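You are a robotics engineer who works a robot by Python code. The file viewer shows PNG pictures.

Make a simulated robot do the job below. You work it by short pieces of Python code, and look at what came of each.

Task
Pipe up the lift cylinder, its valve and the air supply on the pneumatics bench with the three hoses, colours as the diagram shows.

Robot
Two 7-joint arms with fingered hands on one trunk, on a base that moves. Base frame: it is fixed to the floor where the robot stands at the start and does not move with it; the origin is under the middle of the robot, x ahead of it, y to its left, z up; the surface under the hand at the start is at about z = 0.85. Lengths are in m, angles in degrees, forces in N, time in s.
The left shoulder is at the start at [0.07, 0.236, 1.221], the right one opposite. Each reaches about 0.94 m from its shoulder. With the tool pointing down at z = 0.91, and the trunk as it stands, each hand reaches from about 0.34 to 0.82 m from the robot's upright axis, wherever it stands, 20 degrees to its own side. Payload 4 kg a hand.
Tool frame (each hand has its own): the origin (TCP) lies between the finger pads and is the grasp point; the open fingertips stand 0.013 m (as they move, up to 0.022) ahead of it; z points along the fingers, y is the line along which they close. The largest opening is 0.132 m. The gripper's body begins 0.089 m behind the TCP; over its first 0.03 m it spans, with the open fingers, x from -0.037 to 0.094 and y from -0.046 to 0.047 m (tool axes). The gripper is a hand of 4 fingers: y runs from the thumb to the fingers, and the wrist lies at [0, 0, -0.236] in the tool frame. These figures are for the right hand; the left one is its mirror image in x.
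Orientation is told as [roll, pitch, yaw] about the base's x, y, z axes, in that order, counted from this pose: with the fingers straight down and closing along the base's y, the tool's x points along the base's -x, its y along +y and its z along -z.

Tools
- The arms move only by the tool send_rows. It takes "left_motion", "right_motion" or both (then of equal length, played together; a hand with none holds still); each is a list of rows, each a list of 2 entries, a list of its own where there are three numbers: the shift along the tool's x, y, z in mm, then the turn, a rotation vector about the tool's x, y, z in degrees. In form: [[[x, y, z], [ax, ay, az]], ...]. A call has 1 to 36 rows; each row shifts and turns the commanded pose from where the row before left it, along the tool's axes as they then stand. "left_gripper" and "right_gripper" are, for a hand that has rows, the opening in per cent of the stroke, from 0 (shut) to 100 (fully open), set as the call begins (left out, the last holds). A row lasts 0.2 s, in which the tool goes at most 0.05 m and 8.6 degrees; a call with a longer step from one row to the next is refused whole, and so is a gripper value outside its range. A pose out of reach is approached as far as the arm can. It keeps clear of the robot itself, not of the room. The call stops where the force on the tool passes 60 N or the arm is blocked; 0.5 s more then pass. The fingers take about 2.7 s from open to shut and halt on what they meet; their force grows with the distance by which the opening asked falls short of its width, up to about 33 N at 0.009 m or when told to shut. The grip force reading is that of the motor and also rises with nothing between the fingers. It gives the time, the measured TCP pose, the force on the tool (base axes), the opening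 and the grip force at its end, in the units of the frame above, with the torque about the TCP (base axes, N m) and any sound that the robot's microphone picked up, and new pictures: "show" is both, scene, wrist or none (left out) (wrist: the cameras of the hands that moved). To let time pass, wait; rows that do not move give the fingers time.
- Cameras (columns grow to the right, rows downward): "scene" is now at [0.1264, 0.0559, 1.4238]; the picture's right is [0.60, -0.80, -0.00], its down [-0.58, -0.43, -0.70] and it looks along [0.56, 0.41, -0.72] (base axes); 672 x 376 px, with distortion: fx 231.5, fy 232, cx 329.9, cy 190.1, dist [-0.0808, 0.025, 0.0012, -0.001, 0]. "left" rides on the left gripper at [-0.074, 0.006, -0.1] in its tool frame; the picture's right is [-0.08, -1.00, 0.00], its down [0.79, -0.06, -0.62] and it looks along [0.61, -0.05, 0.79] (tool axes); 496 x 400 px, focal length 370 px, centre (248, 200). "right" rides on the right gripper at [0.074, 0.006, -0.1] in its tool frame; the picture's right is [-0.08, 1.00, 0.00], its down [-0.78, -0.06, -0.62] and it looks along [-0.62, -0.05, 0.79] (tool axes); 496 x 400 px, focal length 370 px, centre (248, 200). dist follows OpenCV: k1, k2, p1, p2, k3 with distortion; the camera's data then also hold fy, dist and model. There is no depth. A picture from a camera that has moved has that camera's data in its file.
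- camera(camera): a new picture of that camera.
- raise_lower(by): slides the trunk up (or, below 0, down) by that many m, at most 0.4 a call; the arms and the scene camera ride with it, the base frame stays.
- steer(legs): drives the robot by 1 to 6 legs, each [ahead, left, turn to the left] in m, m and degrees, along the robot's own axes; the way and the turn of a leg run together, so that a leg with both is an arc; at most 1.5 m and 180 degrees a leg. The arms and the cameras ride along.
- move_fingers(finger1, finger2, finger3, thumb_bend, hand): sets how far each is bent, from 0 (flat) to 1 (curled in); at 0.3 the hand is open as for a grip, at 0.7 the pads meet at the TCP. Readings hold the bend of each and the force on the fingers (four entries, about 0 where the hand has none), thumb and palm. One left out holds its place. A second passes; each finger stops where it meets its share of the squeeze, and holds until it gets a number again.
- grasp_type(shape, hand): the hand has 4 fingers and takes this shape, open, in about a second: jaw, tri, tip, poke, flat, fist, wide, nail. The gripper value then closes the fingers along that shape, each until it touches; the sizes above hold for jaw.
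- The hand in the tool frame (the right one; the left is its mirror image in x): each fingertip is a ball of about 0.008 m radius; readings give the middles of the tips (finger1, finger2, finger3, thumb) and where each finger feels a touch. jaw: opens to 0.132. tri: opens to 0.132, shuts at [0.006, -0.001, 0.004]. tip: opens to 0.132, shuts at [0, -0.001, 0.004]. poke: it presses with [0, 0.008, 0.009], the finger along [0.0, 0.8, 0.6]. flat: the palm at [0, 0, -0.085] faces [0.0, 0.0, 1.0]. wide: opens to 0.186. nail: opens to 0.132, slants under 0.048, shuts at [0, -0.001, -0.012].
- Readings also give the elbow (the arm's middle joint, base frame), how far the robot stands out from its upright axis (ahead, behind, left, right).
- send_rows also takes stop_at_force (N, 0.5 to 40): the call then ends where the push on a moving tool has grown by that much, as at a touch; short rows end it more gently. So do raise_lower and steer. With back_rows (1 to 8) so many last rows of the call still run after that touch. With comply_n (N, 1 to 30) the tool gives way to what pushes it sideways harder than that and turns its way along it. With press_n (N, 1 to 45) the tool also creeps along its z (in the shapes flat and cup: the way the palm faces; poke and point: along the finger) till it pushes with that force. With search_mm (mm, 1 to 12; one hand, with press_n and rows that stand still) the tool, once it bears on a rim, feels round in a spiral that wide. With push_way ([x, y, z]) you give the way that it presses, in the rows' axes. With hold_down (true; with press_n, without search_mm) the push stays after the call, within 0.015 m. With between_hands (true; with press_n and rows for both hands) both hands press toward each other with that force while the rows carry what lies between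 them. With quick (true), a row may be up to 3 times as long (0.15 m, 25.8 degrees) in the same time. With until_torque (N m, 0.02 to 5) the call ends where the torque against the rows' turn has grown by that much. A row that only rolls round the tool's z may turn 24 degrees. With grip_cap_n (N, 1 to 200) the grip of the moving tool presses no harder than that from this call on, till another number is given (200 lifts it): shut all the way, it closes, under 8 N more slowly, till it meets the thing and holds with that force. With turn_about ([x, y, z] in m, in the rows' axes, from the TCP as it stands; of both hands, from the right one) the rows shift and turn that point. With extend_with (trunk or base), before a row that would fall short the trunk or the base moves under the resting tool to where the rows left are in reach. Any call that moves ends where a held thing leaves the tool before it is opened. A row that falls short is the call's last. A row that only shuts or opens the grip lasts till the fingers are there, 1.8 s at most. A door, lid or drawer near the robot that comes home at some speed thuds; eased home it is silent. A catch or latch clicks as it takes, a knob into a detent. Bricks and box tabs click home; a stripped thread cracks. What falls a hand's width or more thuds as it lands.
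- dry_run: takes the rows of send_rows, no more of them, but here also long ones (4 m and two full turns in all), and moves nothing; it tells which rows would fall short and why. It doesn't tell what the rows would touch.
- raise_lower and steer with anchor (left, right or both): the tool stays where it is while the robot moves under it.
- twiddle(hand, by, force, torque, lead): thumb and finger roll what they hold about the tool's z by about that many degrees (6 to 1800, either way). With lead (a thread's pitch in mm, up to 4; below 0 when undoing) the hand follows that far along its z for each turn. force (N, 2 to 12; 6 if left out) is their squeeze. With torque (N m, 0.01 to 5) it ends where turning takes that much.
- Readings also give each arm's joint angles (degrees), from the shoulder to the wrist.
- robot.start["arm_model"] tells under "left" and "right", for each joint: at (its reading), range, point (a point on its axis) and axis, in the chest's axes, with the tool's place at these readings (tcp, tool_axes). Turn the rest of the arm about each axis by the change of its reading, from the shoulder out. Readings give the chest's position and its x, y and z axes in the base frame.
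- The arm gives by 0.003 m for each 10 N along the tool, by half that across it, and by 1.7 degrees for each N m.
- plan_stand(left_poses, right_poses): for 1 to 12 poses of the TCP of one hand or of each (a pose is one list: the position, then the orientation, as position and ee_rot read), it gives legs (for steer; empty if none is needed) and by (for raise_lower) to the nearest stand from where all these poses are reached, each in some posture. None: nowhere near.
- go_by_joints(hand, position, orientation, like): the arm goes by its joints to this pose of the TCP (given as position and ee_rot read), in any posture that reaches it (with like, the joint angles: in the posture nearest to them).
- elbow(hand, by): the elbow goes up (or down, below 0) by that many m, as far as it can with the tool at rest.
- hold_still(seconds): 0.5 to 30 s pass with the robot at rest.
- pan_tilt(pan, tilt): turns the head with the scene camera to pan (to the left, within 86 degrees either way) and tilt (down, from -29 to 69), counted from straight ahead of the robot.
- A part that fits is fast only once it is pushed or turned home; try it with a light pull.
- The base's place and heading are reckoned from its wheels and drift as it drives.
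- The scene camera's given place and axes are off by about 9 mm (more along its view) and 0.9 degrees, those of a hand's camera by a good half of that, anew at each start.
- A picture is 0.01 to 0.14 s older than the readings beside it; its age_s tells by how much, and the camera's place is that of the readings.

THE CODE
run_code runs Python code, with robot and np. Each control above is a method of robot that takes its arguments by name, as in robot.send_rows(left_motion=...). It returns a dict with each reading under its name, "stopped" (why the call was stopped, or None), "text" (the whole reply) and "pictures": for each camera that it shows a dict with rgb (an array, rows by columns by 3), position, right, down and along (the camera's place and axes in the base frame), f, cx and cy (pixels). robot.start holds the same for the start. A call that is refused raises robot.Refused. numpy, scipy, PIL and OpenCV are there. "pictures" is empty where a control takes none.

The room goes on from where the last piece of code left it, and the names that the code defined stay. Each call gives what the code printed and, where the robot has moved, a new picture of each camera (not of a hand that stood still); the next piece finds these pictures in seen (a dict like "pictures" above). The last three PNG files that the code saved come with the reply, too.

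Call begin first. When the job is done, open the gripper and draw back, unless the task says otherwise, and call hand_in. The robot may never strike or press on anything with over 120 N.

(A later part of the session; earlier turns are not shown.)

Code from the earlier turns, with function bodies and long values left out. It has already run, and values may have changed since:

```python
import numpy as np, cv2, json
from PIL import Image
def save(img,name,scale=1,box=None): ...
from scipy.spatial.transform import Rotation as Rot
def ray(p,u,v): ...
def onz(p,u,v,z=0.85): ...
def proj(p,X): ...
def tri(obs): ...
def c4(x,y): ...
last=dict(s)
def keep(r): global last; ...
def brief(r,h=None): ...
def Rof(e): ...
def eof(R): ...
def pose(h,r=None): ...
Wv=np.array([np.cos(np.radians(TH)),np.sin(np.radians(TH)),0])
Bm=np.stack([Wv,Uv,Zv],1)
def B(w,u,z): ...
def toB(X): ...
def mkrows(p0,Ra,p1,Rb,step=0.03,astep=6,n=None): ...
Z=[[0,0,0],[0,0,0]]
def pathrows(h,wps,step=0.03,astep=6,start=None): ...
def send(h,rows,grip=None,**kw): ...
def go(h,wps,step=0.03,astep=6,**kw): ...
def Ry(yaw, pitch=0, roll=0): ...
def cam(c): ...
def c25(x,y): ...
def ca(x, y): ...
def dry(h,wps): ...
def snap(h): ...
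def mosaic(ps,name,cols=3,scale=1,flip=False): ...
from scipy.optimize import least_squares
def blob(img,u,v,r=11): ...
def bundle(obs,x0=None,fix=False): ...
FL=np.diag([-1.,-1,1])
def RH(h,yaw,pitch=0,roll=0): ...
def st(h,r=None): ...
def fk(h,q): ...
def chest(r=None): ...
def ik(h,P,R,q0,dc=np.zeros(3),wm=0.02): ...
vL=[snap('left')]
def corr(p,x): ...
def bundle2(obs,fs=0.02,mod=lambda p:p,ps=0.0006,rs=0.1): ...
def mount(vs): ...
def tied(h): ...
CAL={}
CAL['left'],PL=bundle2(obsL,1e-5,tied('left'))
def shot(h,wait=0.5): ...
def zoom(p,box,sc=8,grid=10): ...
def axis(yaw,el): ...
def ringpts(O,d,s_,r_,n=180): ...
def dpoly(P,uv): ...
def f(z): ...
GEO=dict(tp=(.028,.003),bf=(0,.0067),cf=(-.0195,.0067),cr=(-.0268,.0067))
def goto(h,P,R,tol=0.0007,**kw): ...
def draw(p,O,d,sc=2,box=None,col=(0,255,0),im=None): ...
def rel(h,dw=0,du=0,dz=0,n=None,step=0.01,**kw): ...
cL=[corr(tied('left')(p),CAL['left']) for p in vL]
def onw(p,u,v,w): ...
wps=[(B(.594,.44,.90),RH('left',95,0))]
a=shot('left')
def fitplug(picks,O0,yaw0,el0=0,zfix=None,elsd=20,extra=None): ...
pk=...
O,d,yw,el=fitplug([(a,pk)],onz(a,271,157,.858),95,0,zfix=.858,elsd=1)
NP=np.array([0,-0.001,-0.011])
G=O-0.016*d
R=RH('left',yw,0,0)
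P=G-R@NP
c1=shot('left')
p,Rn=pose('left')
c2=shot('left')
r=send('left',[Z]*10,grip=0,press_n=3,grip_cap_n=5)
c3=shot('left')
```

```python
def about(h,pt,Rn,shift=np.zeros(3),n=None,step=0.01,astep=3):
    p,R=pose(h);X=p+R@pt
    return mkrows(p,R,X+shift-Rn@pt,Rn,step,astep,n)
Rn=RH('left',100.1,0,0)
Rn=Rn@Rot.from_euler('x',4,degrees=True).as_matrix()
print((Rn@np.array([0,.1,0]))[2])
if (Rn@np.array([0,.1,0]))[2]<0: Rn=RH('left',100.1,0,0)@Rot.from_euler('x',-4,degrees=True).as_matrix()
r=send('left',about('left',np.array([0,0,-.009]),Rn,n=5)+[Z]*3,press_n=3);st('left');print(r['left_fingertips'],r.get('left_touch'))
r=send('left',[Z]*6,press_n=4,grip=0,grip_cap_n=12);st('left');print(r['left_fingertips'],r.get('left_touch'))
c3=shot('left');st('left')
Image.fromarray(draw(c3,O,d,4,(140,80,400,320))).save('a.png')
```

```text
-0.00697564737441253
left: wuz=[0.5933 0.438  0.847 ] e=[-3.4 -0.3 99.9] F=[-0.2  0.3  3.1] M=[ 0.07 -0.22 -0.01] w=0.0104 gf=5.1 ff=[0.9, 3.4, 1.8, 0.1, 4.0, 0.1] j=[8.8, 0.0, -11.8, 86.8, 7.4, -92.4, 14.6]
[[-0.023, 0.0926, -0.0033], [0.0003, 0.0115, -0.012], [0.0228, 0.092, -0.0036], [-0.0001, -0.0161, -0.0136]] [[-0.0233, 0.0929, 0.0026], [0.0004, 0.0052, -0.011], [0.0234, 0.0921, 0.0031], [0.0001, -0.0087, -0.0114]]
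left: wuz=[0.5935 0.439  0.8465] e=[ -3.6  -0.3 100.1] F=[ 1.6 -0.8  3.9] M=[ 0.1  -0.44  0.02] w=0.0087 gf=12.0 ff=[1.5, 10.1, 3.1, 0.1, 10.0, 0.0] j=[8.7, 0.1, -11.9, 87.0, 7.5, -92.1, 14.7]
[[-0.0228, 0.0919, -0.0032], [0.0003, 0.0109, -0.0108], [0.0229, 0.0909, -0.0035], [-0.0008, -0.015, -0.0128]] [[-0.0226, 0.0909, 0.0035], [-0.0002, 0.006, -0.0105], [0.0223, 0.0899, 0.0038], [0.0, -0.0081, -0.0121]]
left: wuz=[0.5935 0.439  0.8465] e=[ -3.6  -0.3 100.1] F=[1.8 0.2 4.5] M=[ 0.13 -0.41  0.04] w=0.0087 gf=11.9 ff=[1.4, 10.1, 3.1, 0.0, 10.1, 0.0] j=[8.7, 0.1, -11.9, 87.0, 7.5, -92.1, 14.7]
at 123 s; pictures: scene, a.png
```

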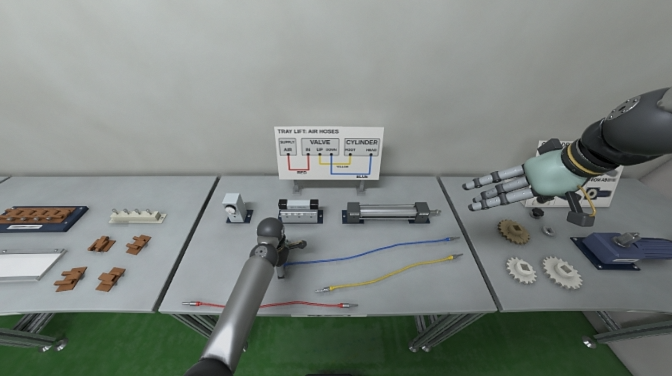

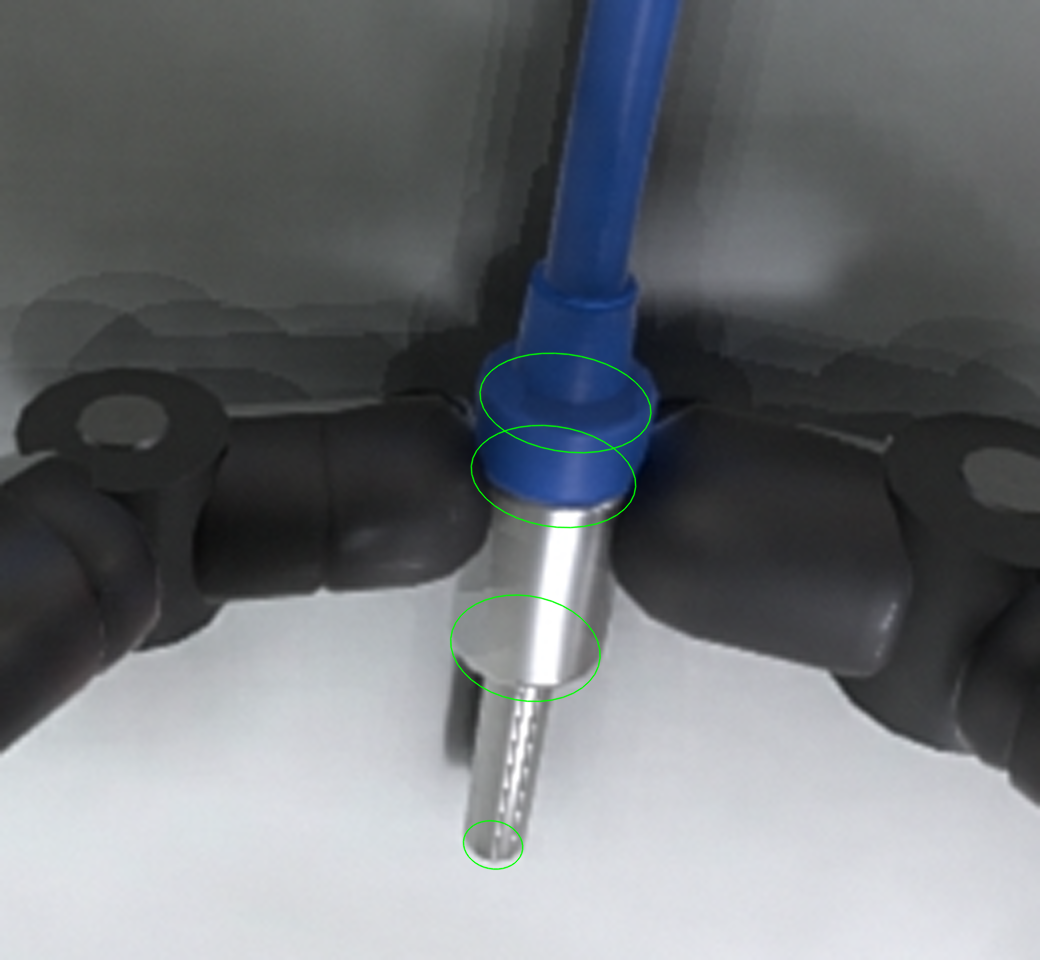

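```python
r=rel('left',dz=0.02,step=0.004);r=send('left',[Z]*2);st('left');print(r['left_fingertips'],r.get('left_touch'))
c4_=shot('left')
r=send('left',[Z]*6,grip=0,grip_cap_n=25);st('left');print(r['left_fingertips'],r.get('left_touch'))
c5=shot('left');st('left')
Image.fromarray(np.hstack([zoom(c4_,(210,110,350,320),5),zoom(c5,(210,110,350,320),5)])).save('a.png')
```

```text
left: wuz=[0.5928 0.4384 0.8666] e=[ -3.4  -0.1 100.1] F=[-0.5  0.6 -0.6] M=[ 0.01 -0.03  0.02] w=0.0087 gf=12.3 ff=[0.0, 10.1, 0.0, 0.0, 10.0, 0.1] j=[8.9, 0.2, -11.7, 89.8, 7.5, -95.4, 14.5]
[[-0.0236, 0.0895, -0.0014], [0.0003, 0.0109, -0.0108], [0.0232, 0.0858, 0.0001], [-0.0008, -0.015, -0.0128]] [None, [-0.0004, 0.0052, -0.011], None, [-0.0007, -0.0079, -0.0129]]
left: wuz=[0.5928 0.4383 0.8666] e=[ -3.4  -0.1 100.1] F=[-0.6  0.8 -0.7] M=[ 0.03 -0.02  0.  ] w=0.007 gf=24.4 ff=[0.0, 21.5, 0.1, 0.0, 21.5, 0.0] j=[8.9, 0.2, -11.7, 89.8, 7.5, -95.3, 14.5]
[[-0.0228, 0.0835, 0.002], [0.0003, 0.0109, -0.0108], [0.0222, 0.0861, 0.0014], [-0.0002, -0.0147, -0.0138]] [None, [0.0001, 0.0067, -0.01], None, [0.0001, -0.0079, -0.012]]
left: wuz=[0.5928 0.4383 0.8666] e=[ -3.4  -0.1 100.1] F=[ 0.3  1.3 -0.4] M=[-0.03  0.02 -0.01] w=0.007 gf=25.0 ff=[0.1, 21.4, 0.0, 0.1, 21.4, 0.1] j=[8.9, 0.2, -11.7, 89.8, 7.5, -95.3, 14.5]
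at 128 s; pictures: scene, left, a.png
```

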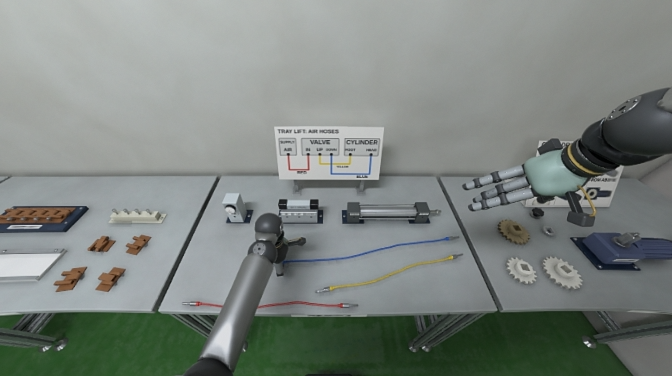

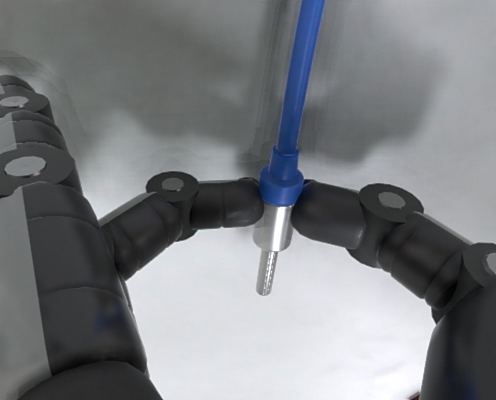

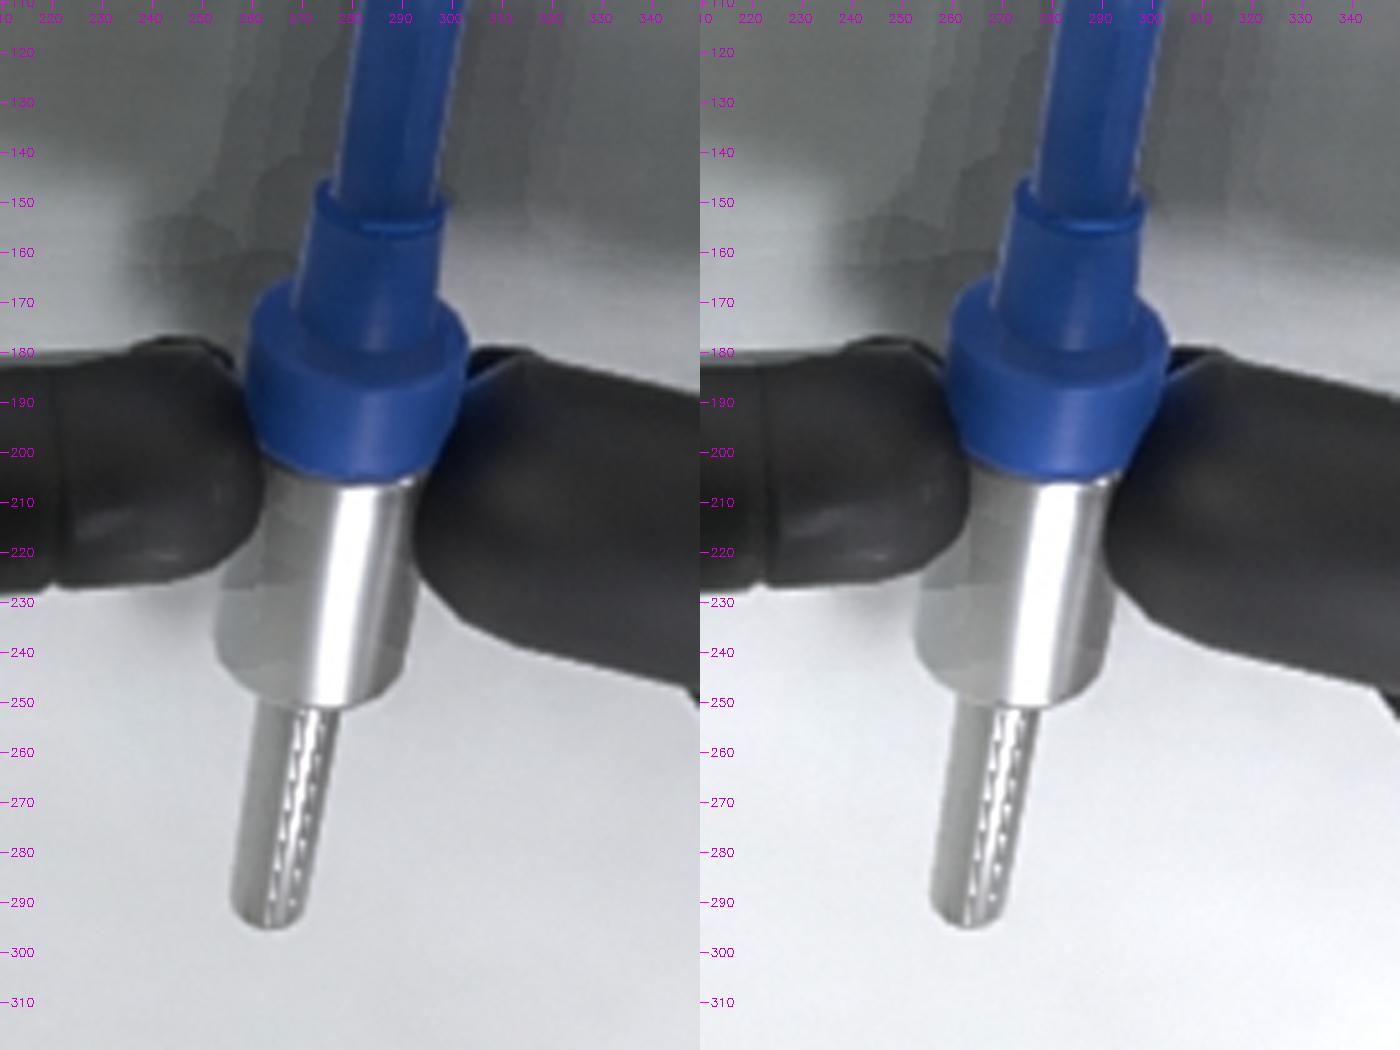

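```python
def inhand(p,O,d): return p['tR'].T@(O-p['tp']),p['tR'].T@d
pk=dict(tp=[(255.7,288),(271,290),(263.5,295.3)],bf=[(252.5,235),(290.7,239),(271,251.3),(258,246),(284,248.5)],cf=[(280,205.8),(267,202),(291,204)],cr=[(259.7,176),(303.3,179),(282,188),(265,167.5),(299,170)])
O1,d1,yw,el=fitplug([(c5,pk)],O+[0,0,.02],100,0)
print(inhand(c5,O1,d1))
O1,d1,yw,el=fitplug([(c5,pk)],O+[0,0,.02],100,0,elsd=.3)
hO,hd=inhand(c5,O1,d1);print(hO,hd)
NYAW=-0.6
nrm=axis(NYAW,0)
def align(Rref,hd,n):
    a_=Rref@hd;v=np.cross(a_,n);an=np.arctan2(np.linalg.norm(v),a_@n)
    return Rot.from_rotvec(v/max(np.linalg.norm(v),1e-9)*an).as_matrix()@Rref
def inspose(h,hole,gap,hO,hd,pitch=0,roll=0):
    R=align(RH(h,NYAW,pitch,roll),hd,nrm)
    tipl=hO+hd*0.0285
    return hole-nrm*gap-R@tipl,R
hole=PL['DOWN']
P,R=inspose('left',hole,0.03,hO,hd,0,-3.4)
print(toB(P),eof(Bm.T@R@FL))
wps=[(B(.605,.425,.895),RH('left',90,0,-3.4)),(B(.65,.37,.895),RH('left',45,0,-3.4)),(P,R)]
dry('left',wps)
r=go('left',wps,step=.012,astep=4);st('left')
c6=shot('left');st('left')
Image.fromarray(zoom(c6,(200,110,360,360),5)).save('a.png')
```

```text
plug [0.5879 0.4537 0.8771] yaw 100.2 el 1.0 rms 0.62 sd [0.2 0.4 0.5 0.2 0.4]
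(array([ 0.016 , -0.0014, -0.0106]), array([ 0.9999, -0.0002, -0.016 ]))
plug [0.5881 0.4532 0.8776] yaw 100.2 el 0.4 rms 0.67 sd [0.2 0.3 0.4 0.2 0.2]
[ 0.0155 -0.0013 -0.0111] [ 1.     -0.0017 -0.0048]
[0.7031 0.3388 0.8842] [-3.4003  0.2696 -0.7126]
every row is in reach
left fingertips at the last pose, as now bent (base frame): [[0.604, 0.404, 0.886], [0.61, 0.481, 0.895], [0.649, 0.412, 0.887], [0.605, 0.506, 0.895]]
left: wuz=[0.7039 0.3394 0.8834] e=[-3.2  0.5 -0.4] F=[ 1.2 -0.2  0.5] M=[ 0.02 -0.01  0.01] w=0.0067 gf=24.5 ff=[0.0, 21.4, 0.0, 0.1, 21.4, 0.0] j=[36.8, -7.4, -6.5, 50.6, -32.9, -87.5, -47.6]
left: wuz=[0.7033 0.3399 0.8832] e=[-3.3  0.5 -0.3] F=[-0.6 -0.7 -0.9] M=[-0.01 -0.05  0.  ] w=0.0067 gf=24.3 ff=[0.0, 21.4, 0.1, 0.0, 21.4, 0.0] j=[36.7, -7.5, -6.6, 50.8, -32.9, -87.5, -47.5]
at 134 s; pictures: scene, left, a.png
```

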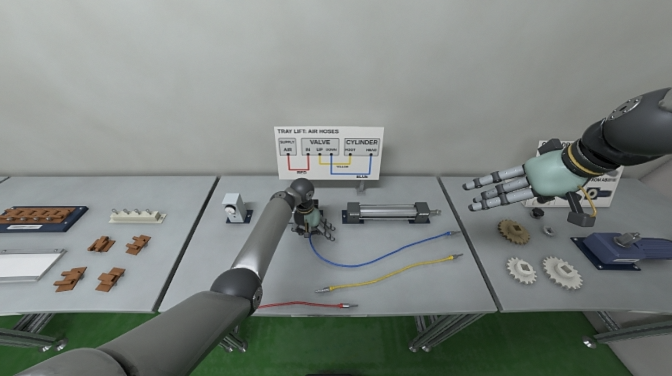

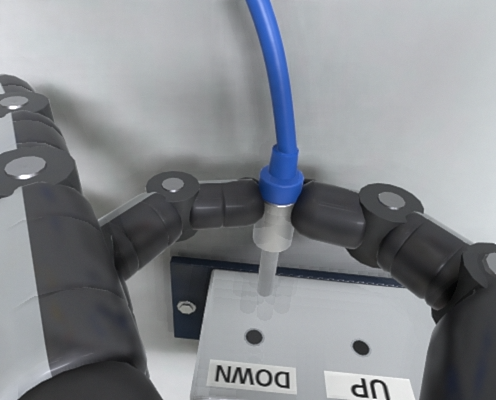

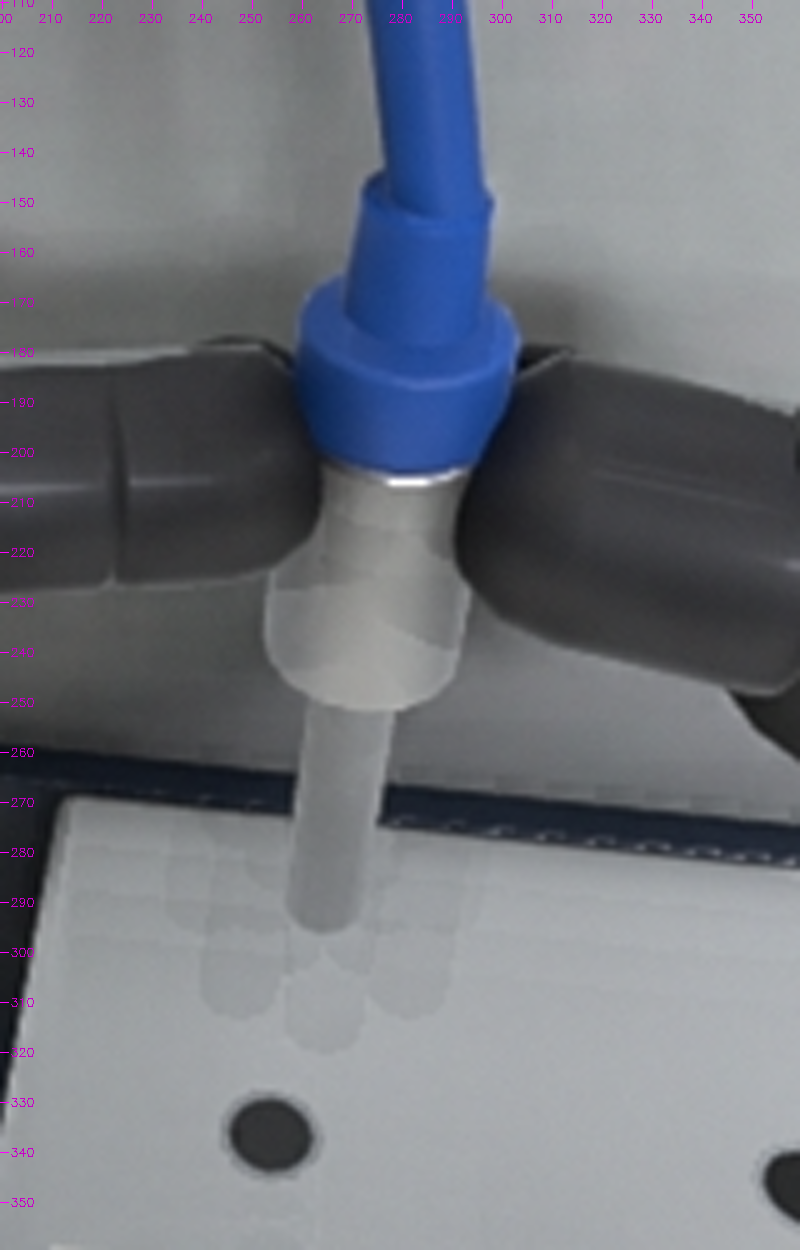

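```python
def holeoff(p,uv,hO,hd,holeW,r=13):
    b=blob(p['rgb'],*uv,r)
    o,d_=ray(p,b[0],b[1]);H=o+d_*((holeW-o)@nrm)/(d_@nrm)
    tip=p['tp']+p['tR']@(hO+hd*0.0285);dd=p['tR']@hd
    e=H-tip;g=e@nrm;lat=e-nrm*g
    print('blob',np.round(b,1),'hole',toB(H),'gap %.1f'%(g*1000),'lat u,z',toB(lat)[1:]*1000,'dir',np.degrees(toB(dd)[1:]))
    return H,g,lat
pk=dict(tp=[(257,289),(271.7,290.5),(264.5,296)],bf=[(252.7,235),(291.5,239),(271,251.7),(258,246),(284,249.3)],cf=[(280,205.3),(267,202),(291,203.5)],cr=[(259.3,176),(303.3,179),(282,187.5),(265,167.5),(299,170)])
O1,d1,yw,el=fitplug([(c6,pk)],c6['tp']+c6['tR']@hO,0,0,elsd=.5)
hO,hd=inhand(c6,O1,d1);print(hO,hd)
H,g,lat=holeoff(c6,(254,336.5),hO,hd,hole)
H2,_,_=holeoff(c6,(361,347),hO,hd,PL['UP']);print('spacing',np.linalg.norm(H2-H))
p,R=pose('left')
Rn=align(R,hd,nrm)
r=send('left',about('left',hO+hd*.0285,Rn,lat+nrm*(g-0.010),step=.005));c7=shot('left');st('left')
print(proj(c7,H))
H,g,lat=holeoff(c7,proj(c7,H),hO,hd,hole,11)
Image.fromarray(draw(c7,c7['tp']+c7['tR']@hO,c7['tR']@hd,5,(200,150,360,350))).save('a.png')
```

```text
plug [0.719  0.342  0.8941] yaw 0.3 el 0.5 rms 0.73 sd [0.4 0.2 0.5 0.2 0.3]
[ 0.0156 -0.0015 -0.0112] [ 0.9998 -0.0095 -0.0183]
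blob [253.7 336.6  16.1] hole [0.7771 0.3404 0.8963] gap 29.6 lat u,z [-1.3953  1.9435] dir [0.3051 0.5163]
blob [360.5 347.3  15.6] hole [0.7777 0.3883 0.8963] gap 29.7 lat u,z [46.4805  1.89  ] dir [0.3051 0.5163]
spacing 0.04787853008330374
left: wuz=[0.7251 0.3394 0.8847] e=[-3.1  0.8 -1.3] F=[-0.8 -0.6  0.5] M=[ 0.01 -0.01  0.07] w=0.0067 gf=25.3 ff=[0.0, 21.2, 0.1, 0.0, 21.6, 0.1] j=[42.4, -7.3, -7.7, 41.7, -30.6, -83.9, -49.9]
[261.7047 304.0135]
blob [262.1 303.3  16.5] hole [0.7771 0.3406 0.896 ] gap 7.8 lat u,z [-0.1616  0.3112] dir [-0.6985  0.2184]
at 136 s; pictures: scene, left, a.png
```

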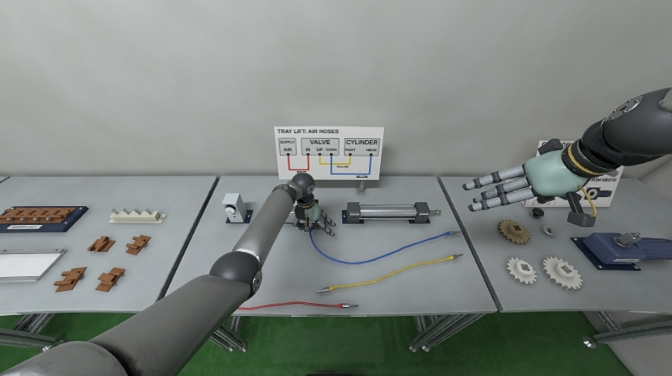

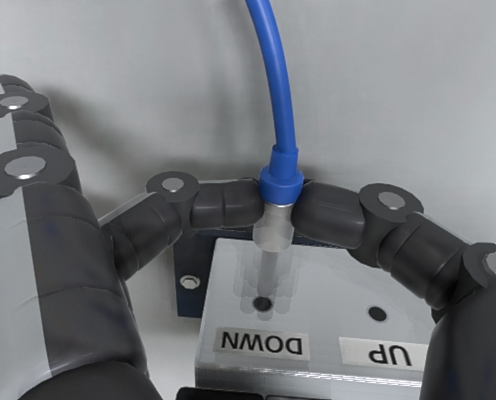

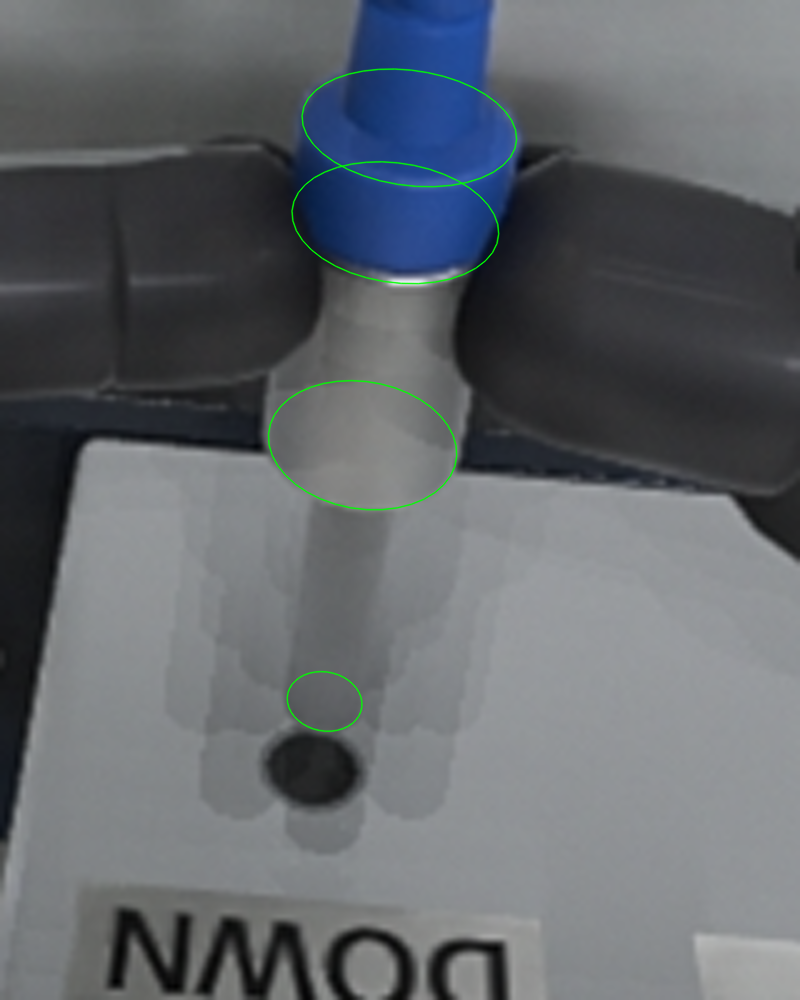

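```python
def extra_text(r):
    for l in r['text'].split('\n'):
        if any(k in l.lower() for k in('sound','click','heard','thud','snap','search','felt','short','sank','slid')): print('  >>',l)
def feed(h,dist,F,step=0.001,**kw):
    p,R=pose(h);r=send(h,mkrows(p,R,p+nrm*dist,R,step),stop_at_force=F,**kw);st(h);extra_text(r);return r
def depth(h,hole):
    p,R=pose(h);tip=p+R@(hO+hd*0.0285);print('tip past face %.1f mm'%((tip-hole)@nrm*1000),'lat',toB(tip-hole)[1:]*1000)
dry('left',[(pose('left')[0]+nrm*.04,pose('left')[1])])
r=feed('left',0.018,4);depth('left',H)
c8=shot('left');st('left')
Image.fromarray(draw(c8,c8['tp']+c8['tR']@hO,c8['tR']@hd,5,(200,150,360,350))).save('a.png')
```

```text
left hand would fall short: row 2 (row 2: the arm is stretched; short by 0.004 m and 0.0 degrees; the last pose is in reach with the trunk moved by -0.05 m; with extend_with the robot looks for a place from which the rows are in reach)
left fingertips at the last pose, as now bent (base frame): [[0.661, 0.416, 0.889], [0.668, 0.493, 0.897], [0.706, 0.423, 0.89], [0.663, 0.518, 0.898]]
left: wuz=[0.7405 0.3379 0.8844] e=[-3.1  0.8 -1.3] F=[ 0.4  0.4 -0.2] M=[-0.01 -0.02 -0.01] w=0.0064 gf=25.0 ff=[0.0, 21.3, 0.0, 0.0, 21.5, 0.1] j=[47.8, -7.6, -8.9, 32.4, -27.2, -79.5, -52.6]
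tip past face 7.7 mm lat [-1.2289 -0.6112]
left: wuz=[0.7405 0.3379 0.8844] e=[-3.1  0.8 -1.2] F=[-1.3  0.1  0.4] M=[-0.   -0.01  0.08] w=0.0064 gf=24.8 ff=[0.0, 21.3, 0.0, 0.1, 21.5, 0.0] j=[47.7, -7.6, -8.9, 32.4, -27.2, -79.4, -52.6]
at 141 s; pictures: scene, left, a.png
```

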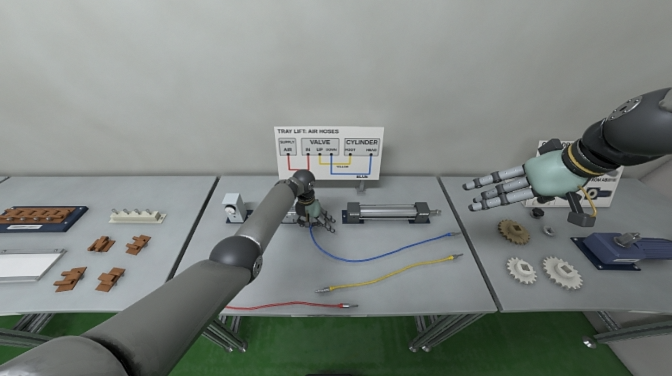

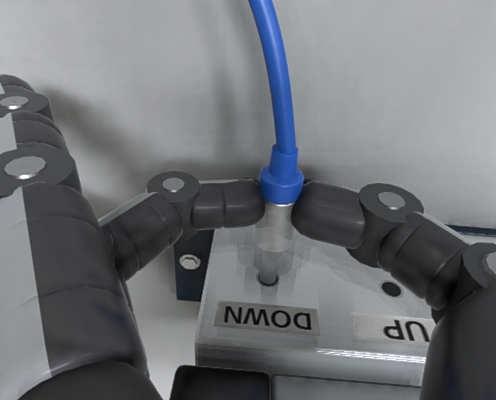

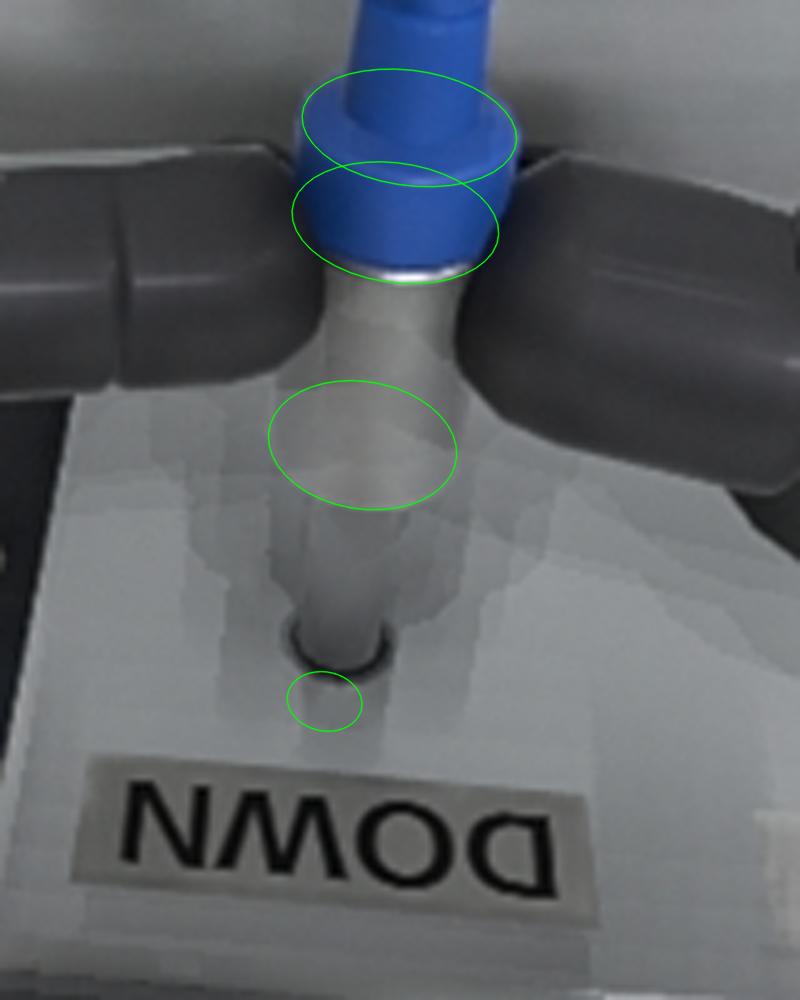

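```python
p,R=pose('left');r=send('left',mkrows(p,R,p-nrm*.028,R,.004));st('left')
r=keep(robot.raise_lower(by=-0.08,anchor='left'));print(r['stopped']);st('left');st('right')
c7=shot('left');H,g,lat=holeoff(c7,proj(c7,H),hO,hd,hole,12)
p,R=pose('left');Rn=align(R,hd,nrm)
r=send('left',about('left',hO+hd*.0285,Rn,lat+nrm*(g-0.011),step=.005));c7=shot('left');st('left')
H,g,lat=holeoff(c7,proj(c7,H),hO,hd,hole,11)
dry('left',[(pose('left')[0]+nrm*.05,pose('left')[1])])
Image.fromarray(draw(c7,c7['tp']+c7['tR']@hO,c7['tR']@hd,5,(200,150,360,350))).save('a.png')
```

```text
left: wuz=[0.7135 0.338  0.8843] e=[-3.1  0.8 -1.2] F=[-0.3  0.4  0. ] M=[-0.01 -0.06  0.02] w=0.0064 gf=24.8 ff=[0.0, 21.5, 0.0, 0.0, 21.2, 0.0] j=[39.4, -7.4, -7.1, 46.5, -32.6, -86.0, -48.2]
None
left: wuz=[0.7131 0.3378 0.8861] e=[-3.2  1.1 -1.4] F=[ 0.3 -0.1  0.2] M=[-0.02  0.    0.02] w=0.0064 gf=24.2 ff=[0.0, 21.3, 0.0, 0.1, 21.2, 0.1] j=[38.6, -11.9, 0.9, 59.7, -34.4, -101.4, -50.2]
right: wuz=[ 0.5189 -0.1204  1.1981] e=[  0.1 -20.   -0. ] F=[ 0.1 -0.  -0.1] M=[ 0.01 -0.   -0.01] w=0.1321 gf=0.1 ff=[0.0, 0.0, 0.0, 0.0, 0.0, 0.1] j=[163.8, 75.1, -140.2, 129.1, -84.1, 10.8, 48.5]
blob [260.9 322.6  16.5] hole [0.7771 0.3403 0.8963] gap 19.7 lat u,z [0.3927 1.075 ] dir [-0.6967 -0.2826]
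left: wuz=[0.7207 0.3384 0.8849] e=[-3.1  0.8 -1.2] F=[-0.2 -0.3  0.4] M=[-0.01 -0.01  0.02] w=0.0064 gf=25.4 ff=[0.0, 21.2, 0.0, 0.1, 21.2, 0.1] j=[40.0, -11.3, 0.2, 57.5, -34.0, -100.0, -50.2]
blob [261.1 308.1  16.4] hole [0.7771 0.3395 0.8953] gap 12.1 lat u,z [-0.2149 -0.5512] dir [-0.5985  0.2184]
every row is in reach
left fingertips at the last pose, as now bent (base frame): [[0.668, 0.418, 0.889], [0.676, 0.496, 0.897], [0.714, 0.425, 0.891], [0.671, 0.52, 0.898]]
at 146 s; pictures: scene, right, left, a.png
```

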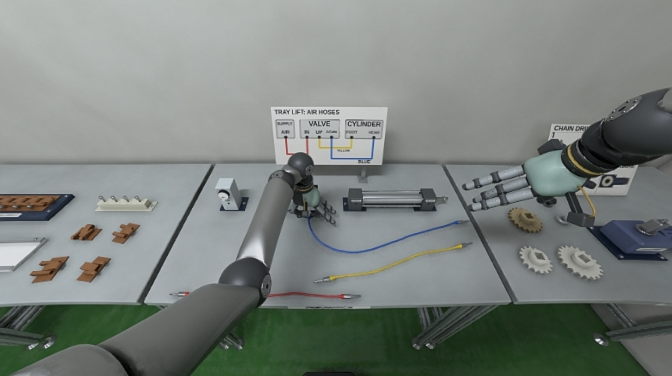

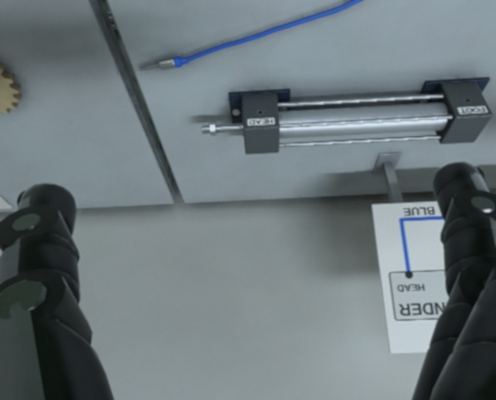

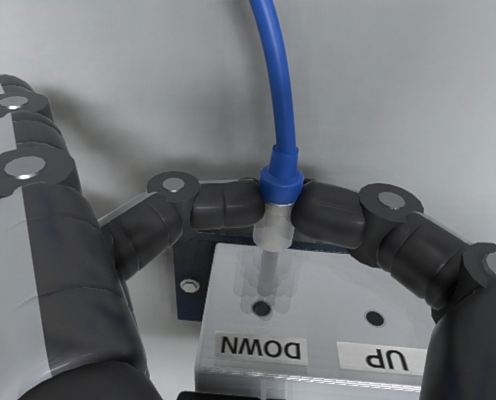

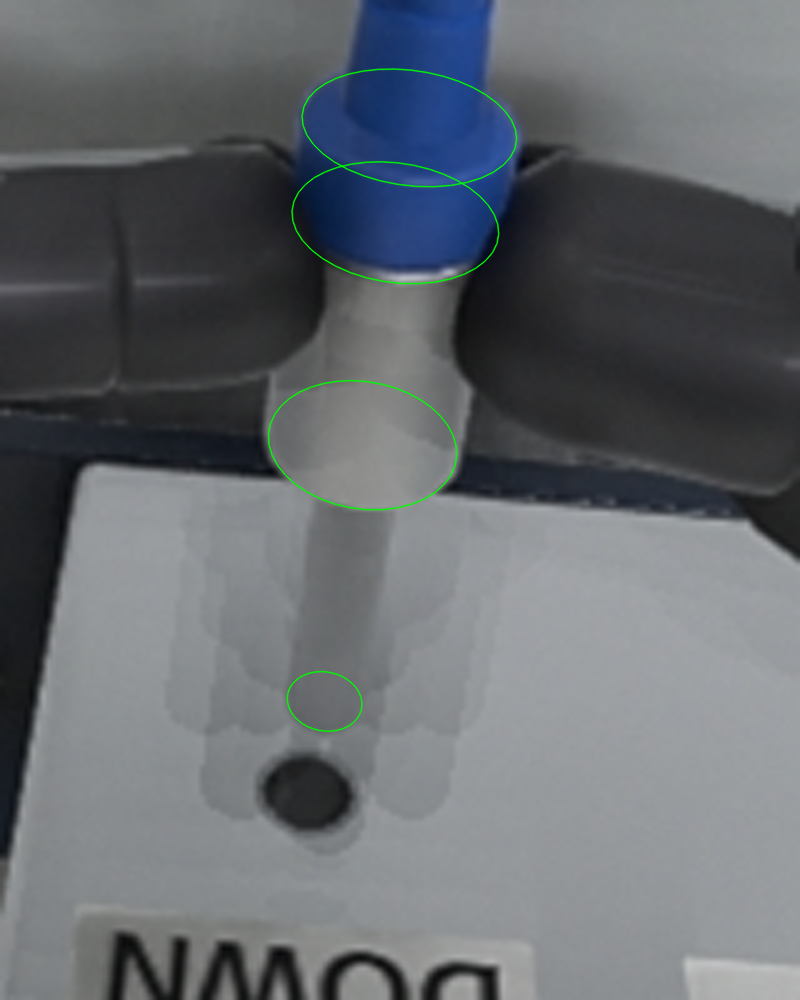

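```python
p,R=pose('left');r=send('left',mkrows(p,R,p+nrm*.006+lat*.7,R,.003))
r=feed('left',0.035,5,step=.001);depth('left',H)
c8=shot('left');st('left');print(last.get('left_touch'))
Image.fromarray(draw(c8,c8['tp']+c8['tR']@hO,c8['tR']@hd,5,(200,150,360,350))).save('a.png')
```

```text
STOP stopped in row 19 (left hand): the force on the tool changed by as much as was asked; the commanded pose now lies on the row's line, as far along as the tool got
left: wuz=[0.7433 0.3377 0.8848] e=[-3.1  0.8 -1.2] F=[-2.4  0.5 -1.5] M=[0.   0.01 0.04] w=0.0063 gf=24.5 ff=[0.0, 21.2, 0.0, 0.0, 21.2, 0.0] j=[45.3, -10.1, -1.3, 48.6, -31.7, -95.5, -51.2]
tip past face 10.4 mm lat [-0.3236  0.4512]
left: wuz=[0.7433 0.3377 0.8849] e=[-3.1  0.8 -1.2] F=[-2.6  0.3 -0.2] M=[-0.03 -0.01  0.01] w=0.0063 gf=25.3 ff=[0.1, 21.1, 0.0, 0.1, 21.4, 0.0] j=[45.4, -10.1, -1.3, 48.6, -31.7, -95.5, -51.2]
[None, [-0.0013, 0.006, -0.0119], None, [-0.0008, -0.0081, -0.012]]
at 152 s; pictures: scene, left, a.png
```

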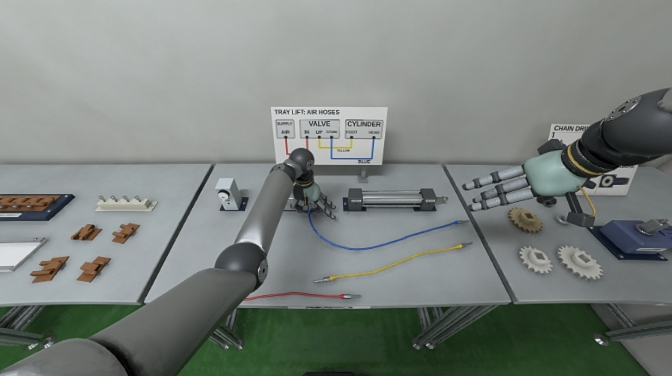

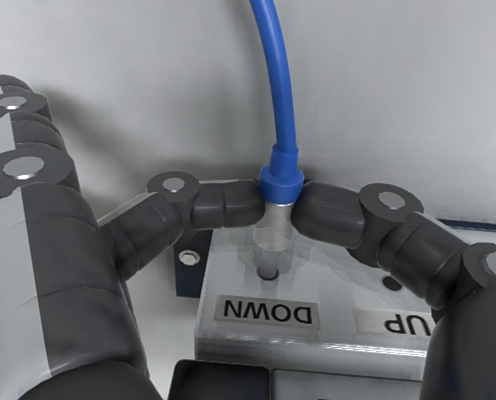

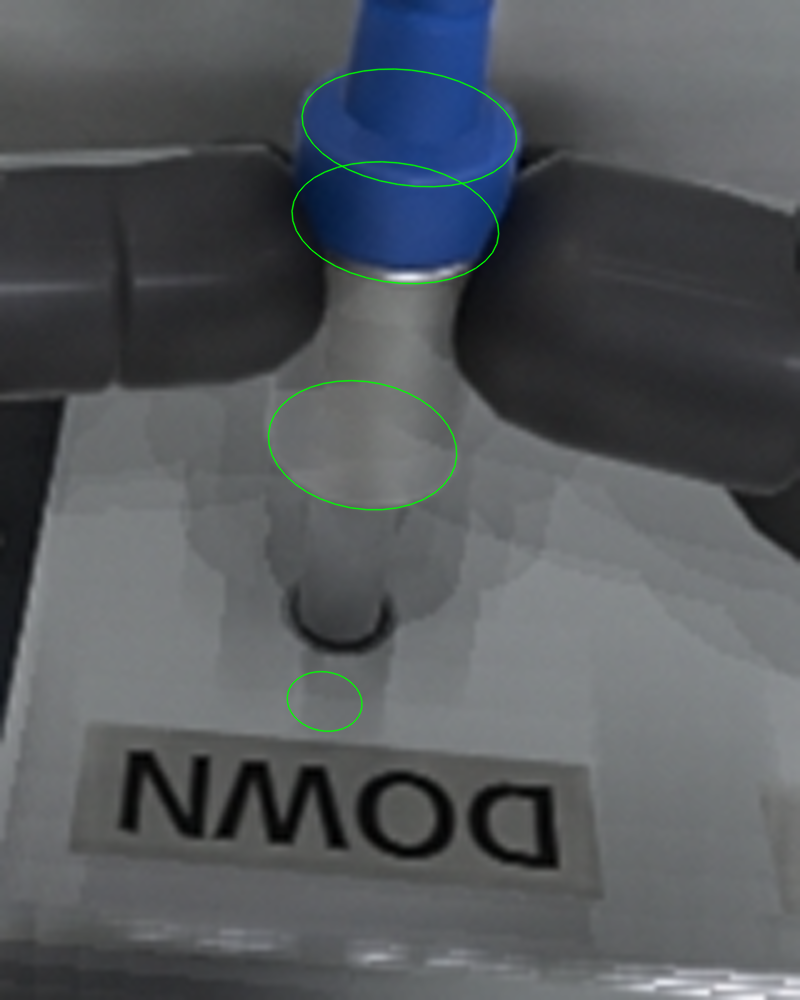

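```python
r=feed('left',0.019,12,step=.001);depth('left',H);print(r['text'][:300])
c8=shot('left');st('left');print(last.get('left_touch'))
Image.fromarray(draw(c8,c8['tp']+c8['tR']@hO,c8['tR']@hd,5,(200,150,360,350))).save('a.png')
```

```text
STOP stopped in row 15 (left hand): the force on the tool changed by as much as was asked; the commanded pose now lies on the row's line, as far along as the tool got
left: wuz=[0.7509 0.3374 0.8842] e=[-3.1  0.8 -1.2] F=[-4.2  0.3  1.4] M=[-0.03 -0.05  0.03] w=0.0064 gf=25.1 ff=[0.0, 21.3, 0.0, 0.1, 22.5, 0.1] j=[47.3, -9.7, -2.0, 45.1, -30.8, -93.7, -51.6]
tip past face 18.0 mm lat [-0.6732 -0.1488]
clock: 155.7
left_position: [0.654, 0.4999, 0.8842]
left_ee_rot: [3.1, -0.8, -168.0]
left_contact_force: [-4.2, -0.7, 1.4]
left_moment: [-0.02, -0.06, 0.03]
left_width: 0.0064
left_gripper_force: 25.1
left_shape: nail
left_bend: [0.18, 0.74, 0.16, 0.9]
left_finger forces: [0.0, 21.3, 0.0, 0.1, 22.5,
left: wuz=[0.751  0.3374 0.8842] e=[-3.1  0.7 -1.2] F=[-5.1  0.4  0.5] M=[ 0.02 -0.06  0.04] w=0.0064 gf=24.9 ff=[0.1, 21.6, 0.0, 0.0, 22.1, 0.0] j=[47.4, -9.7, -2.0, 45.0, -30.8, -93.7, -51.7]
[None, [0.0008, 0.0061, -0.0107], None, [-0.0006, -0.008, -0.012]]
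at 156 s; pictures: scene, left, a.png
```

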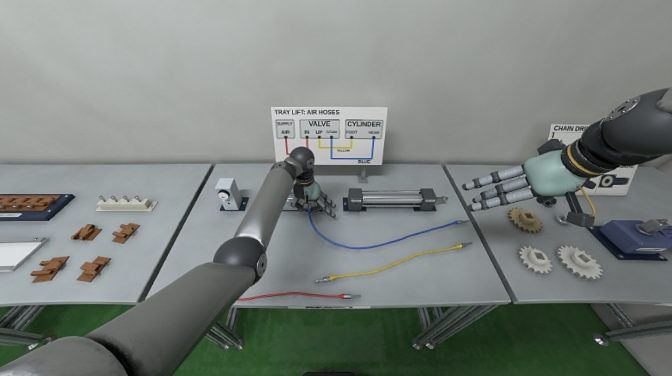

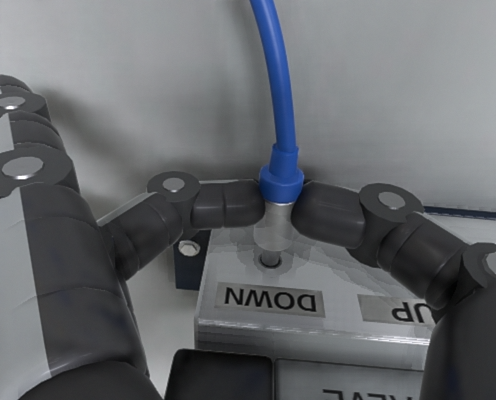

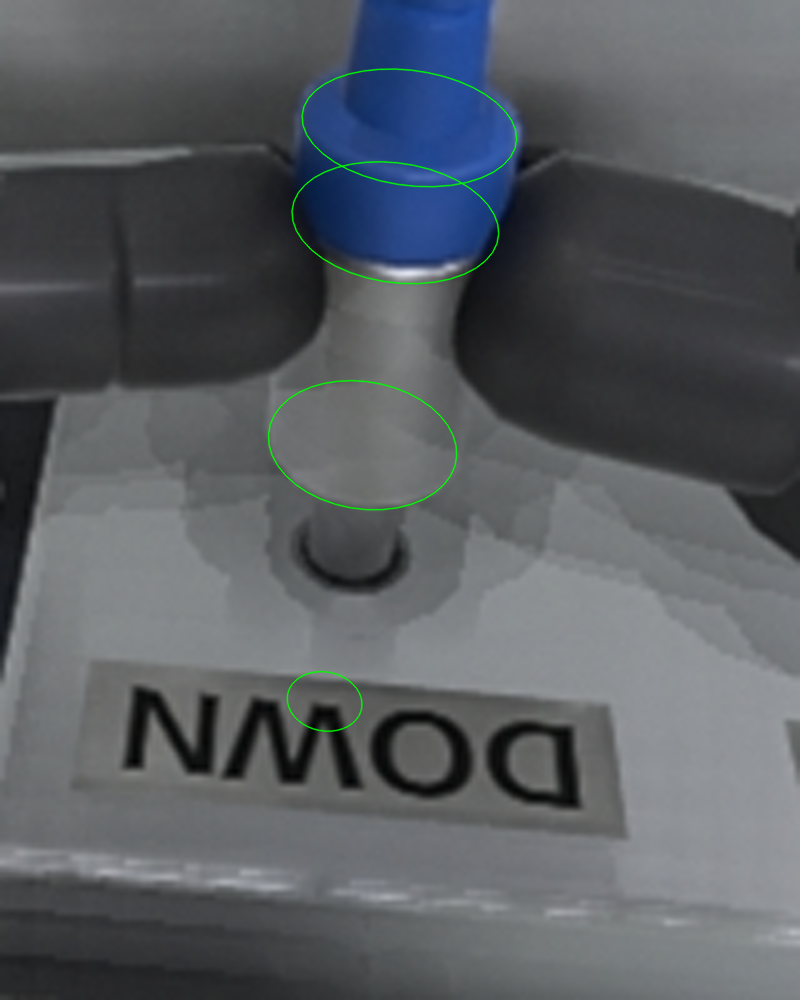

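```python
def steppush(h,hole,ds=0.001,Fmax=24,N=14):
    for i in range(N):
        p,R=pose(h);r=send(h,mkrows(p,R,p+nrm*ds,R,n=1)+[Z]*2);extra_text(r)
        F=np.array(r.get(h+'_mean force',r[h+'_contact_force']));p,R=pose(h);tip=p+R@(hO+hd*0.0285)
        print('depth %.1f F'%((tip-hole)@nrm*1000),toB(F).round(1),'M',toB(r[h+'_moment']).round(2),r[h+'_finger forces'],r[h+'_width'])
        if abs(F@nrm)>Fmax or r['stopped']: break
r=send('left',[Z]*3,grip=0,grip_cap_n=33);st('left')
steppush('left',H,0.001,22)
c8=shot('left');st('left');print(last.get('left_touch'))
Image.fromarray(draw(c8,c8['tp']+c8['tR']@hO,c8['tR']@hd,5,(200,150,360,350))).save('a.png')
```

```text
left: wuz=[0.7509 0.3375 0.8842] e=[-3.1  0.7 -1.2] F=[-4.7  0.2  1. ] M=[ 0.01 -0.05  0.01] w=0.006 gf=33.0 ff=[0.0, 29.6, 0.0, 0.1, 30.2, 0.0] j=[47.4, -9.7, -2.0, 45.0, -30.8, -93.7, -51.7]
depth 18.3 F [-7.4  1.7  1.2] M [-0.02 -0.1   0.05] [0.1, 29.3, 0.0, 0.0, 31.4, 0.1] 0.006
depth 18.5 F [-9.8  1.1  2.4] M [-0.01 -0.12  0.08] [0.0, 29.8, 0.0, 0.0, 31.1, 0.1] 0.006
depth 18.5 F [-11.1   1.2   1.3] M [ 0.03 -0.13  0.04] [0.0, 29.9, 0.1, 0.1, 30.5, 0.0] 0.006
depth 18.8 F [-12.6   1.4   2.6] M [ 0.01 -0.16  0.06] [0.1, 30.1, 0.0, 0.1, 31.0, 0.0] 0.0062
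depth 19.2 F [-16.5   1.2   3.7] M [-0.03 -0.19  0.05] [0.1, 30.0, 0.0, 0.0, 31.1, 0.1] 0.0062
depth 18.8 F [-16.9   1.6   4.3] M [-0.02 -0.21  0.11] [0.0, 30.0, 0.0, 0.0, 31.4, 0.1] 0.0062
depth 19.2 F [-19.2   1.3   4.6] M [ 0.01 -0.24  0.07] [0.0, 30.0, 0.0, 0.1, 31.4, 0.0] 0.0063
depth 23.3 F [-13.4   1.    2.6] M [ 0.02 -0.15  0.05] [0.0, 30.0, 0.0, 0.2, 30.9, 0.0] 0.0062
depth 23.7 F [-13.7   1.3   3.5] M [-0.04 -0.14  0.03] [0.0, 30.0, 0.0, 0.0, 31.4, 0.0] 0.0062
depth 24.5 F [-15.1   1.4   4.1] M [ 0.   -0.17  0.05] [0.0, 30.4, 0.1, 0.0, 31.3, 0.1] 0.0063
depth 24.4 F [-16.1   2.4   4.6] M [-0.04 -0.18  0.07] [0.0, 29.8, 0.0, 0.1, 32.6, 0.1] 0.0063
depth 27.3 F [-16.3   3.2   4. ] M [-0.01 -0.18  0.08] [0.0, 29.6, 0.0, 0.0, 32.9, 0.1] 0.0063
depth 27.0 F [-15.5   3.3   4.2] M [-0.04 -0.18  0.09] [0.1, 29.6, 0.0, 0.0, 32.9, 0.0] 0.0063
  >> heard: snap
depth 28.3 F [-16.1   2.8   4.9] M [-0.06 -0.16  0.05] [0.0, 30.2, 0.1, 0.1, 32.9, 0.1] 0.0063
left: wuz=[0.7612 0.338  0.8835] e=[-3.1  0.8 -1.3] F=[-16.4   3.2   5.8] M=[-0.05 -0.18  0.06] w=0.0063 gf=33.1 ff=[0.1, 30.2, 0.1, 0.0, 32.9, 0.1] j=[51.4, -9.3, -3.4, 37.7, -28.4, -90.0, -53.1]
[None, [-0.0013, 0.0055, -0.011], None, [0.0, -0.0081, -0.0113]]
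at 167 s; pictures: scene, left, a.png
```

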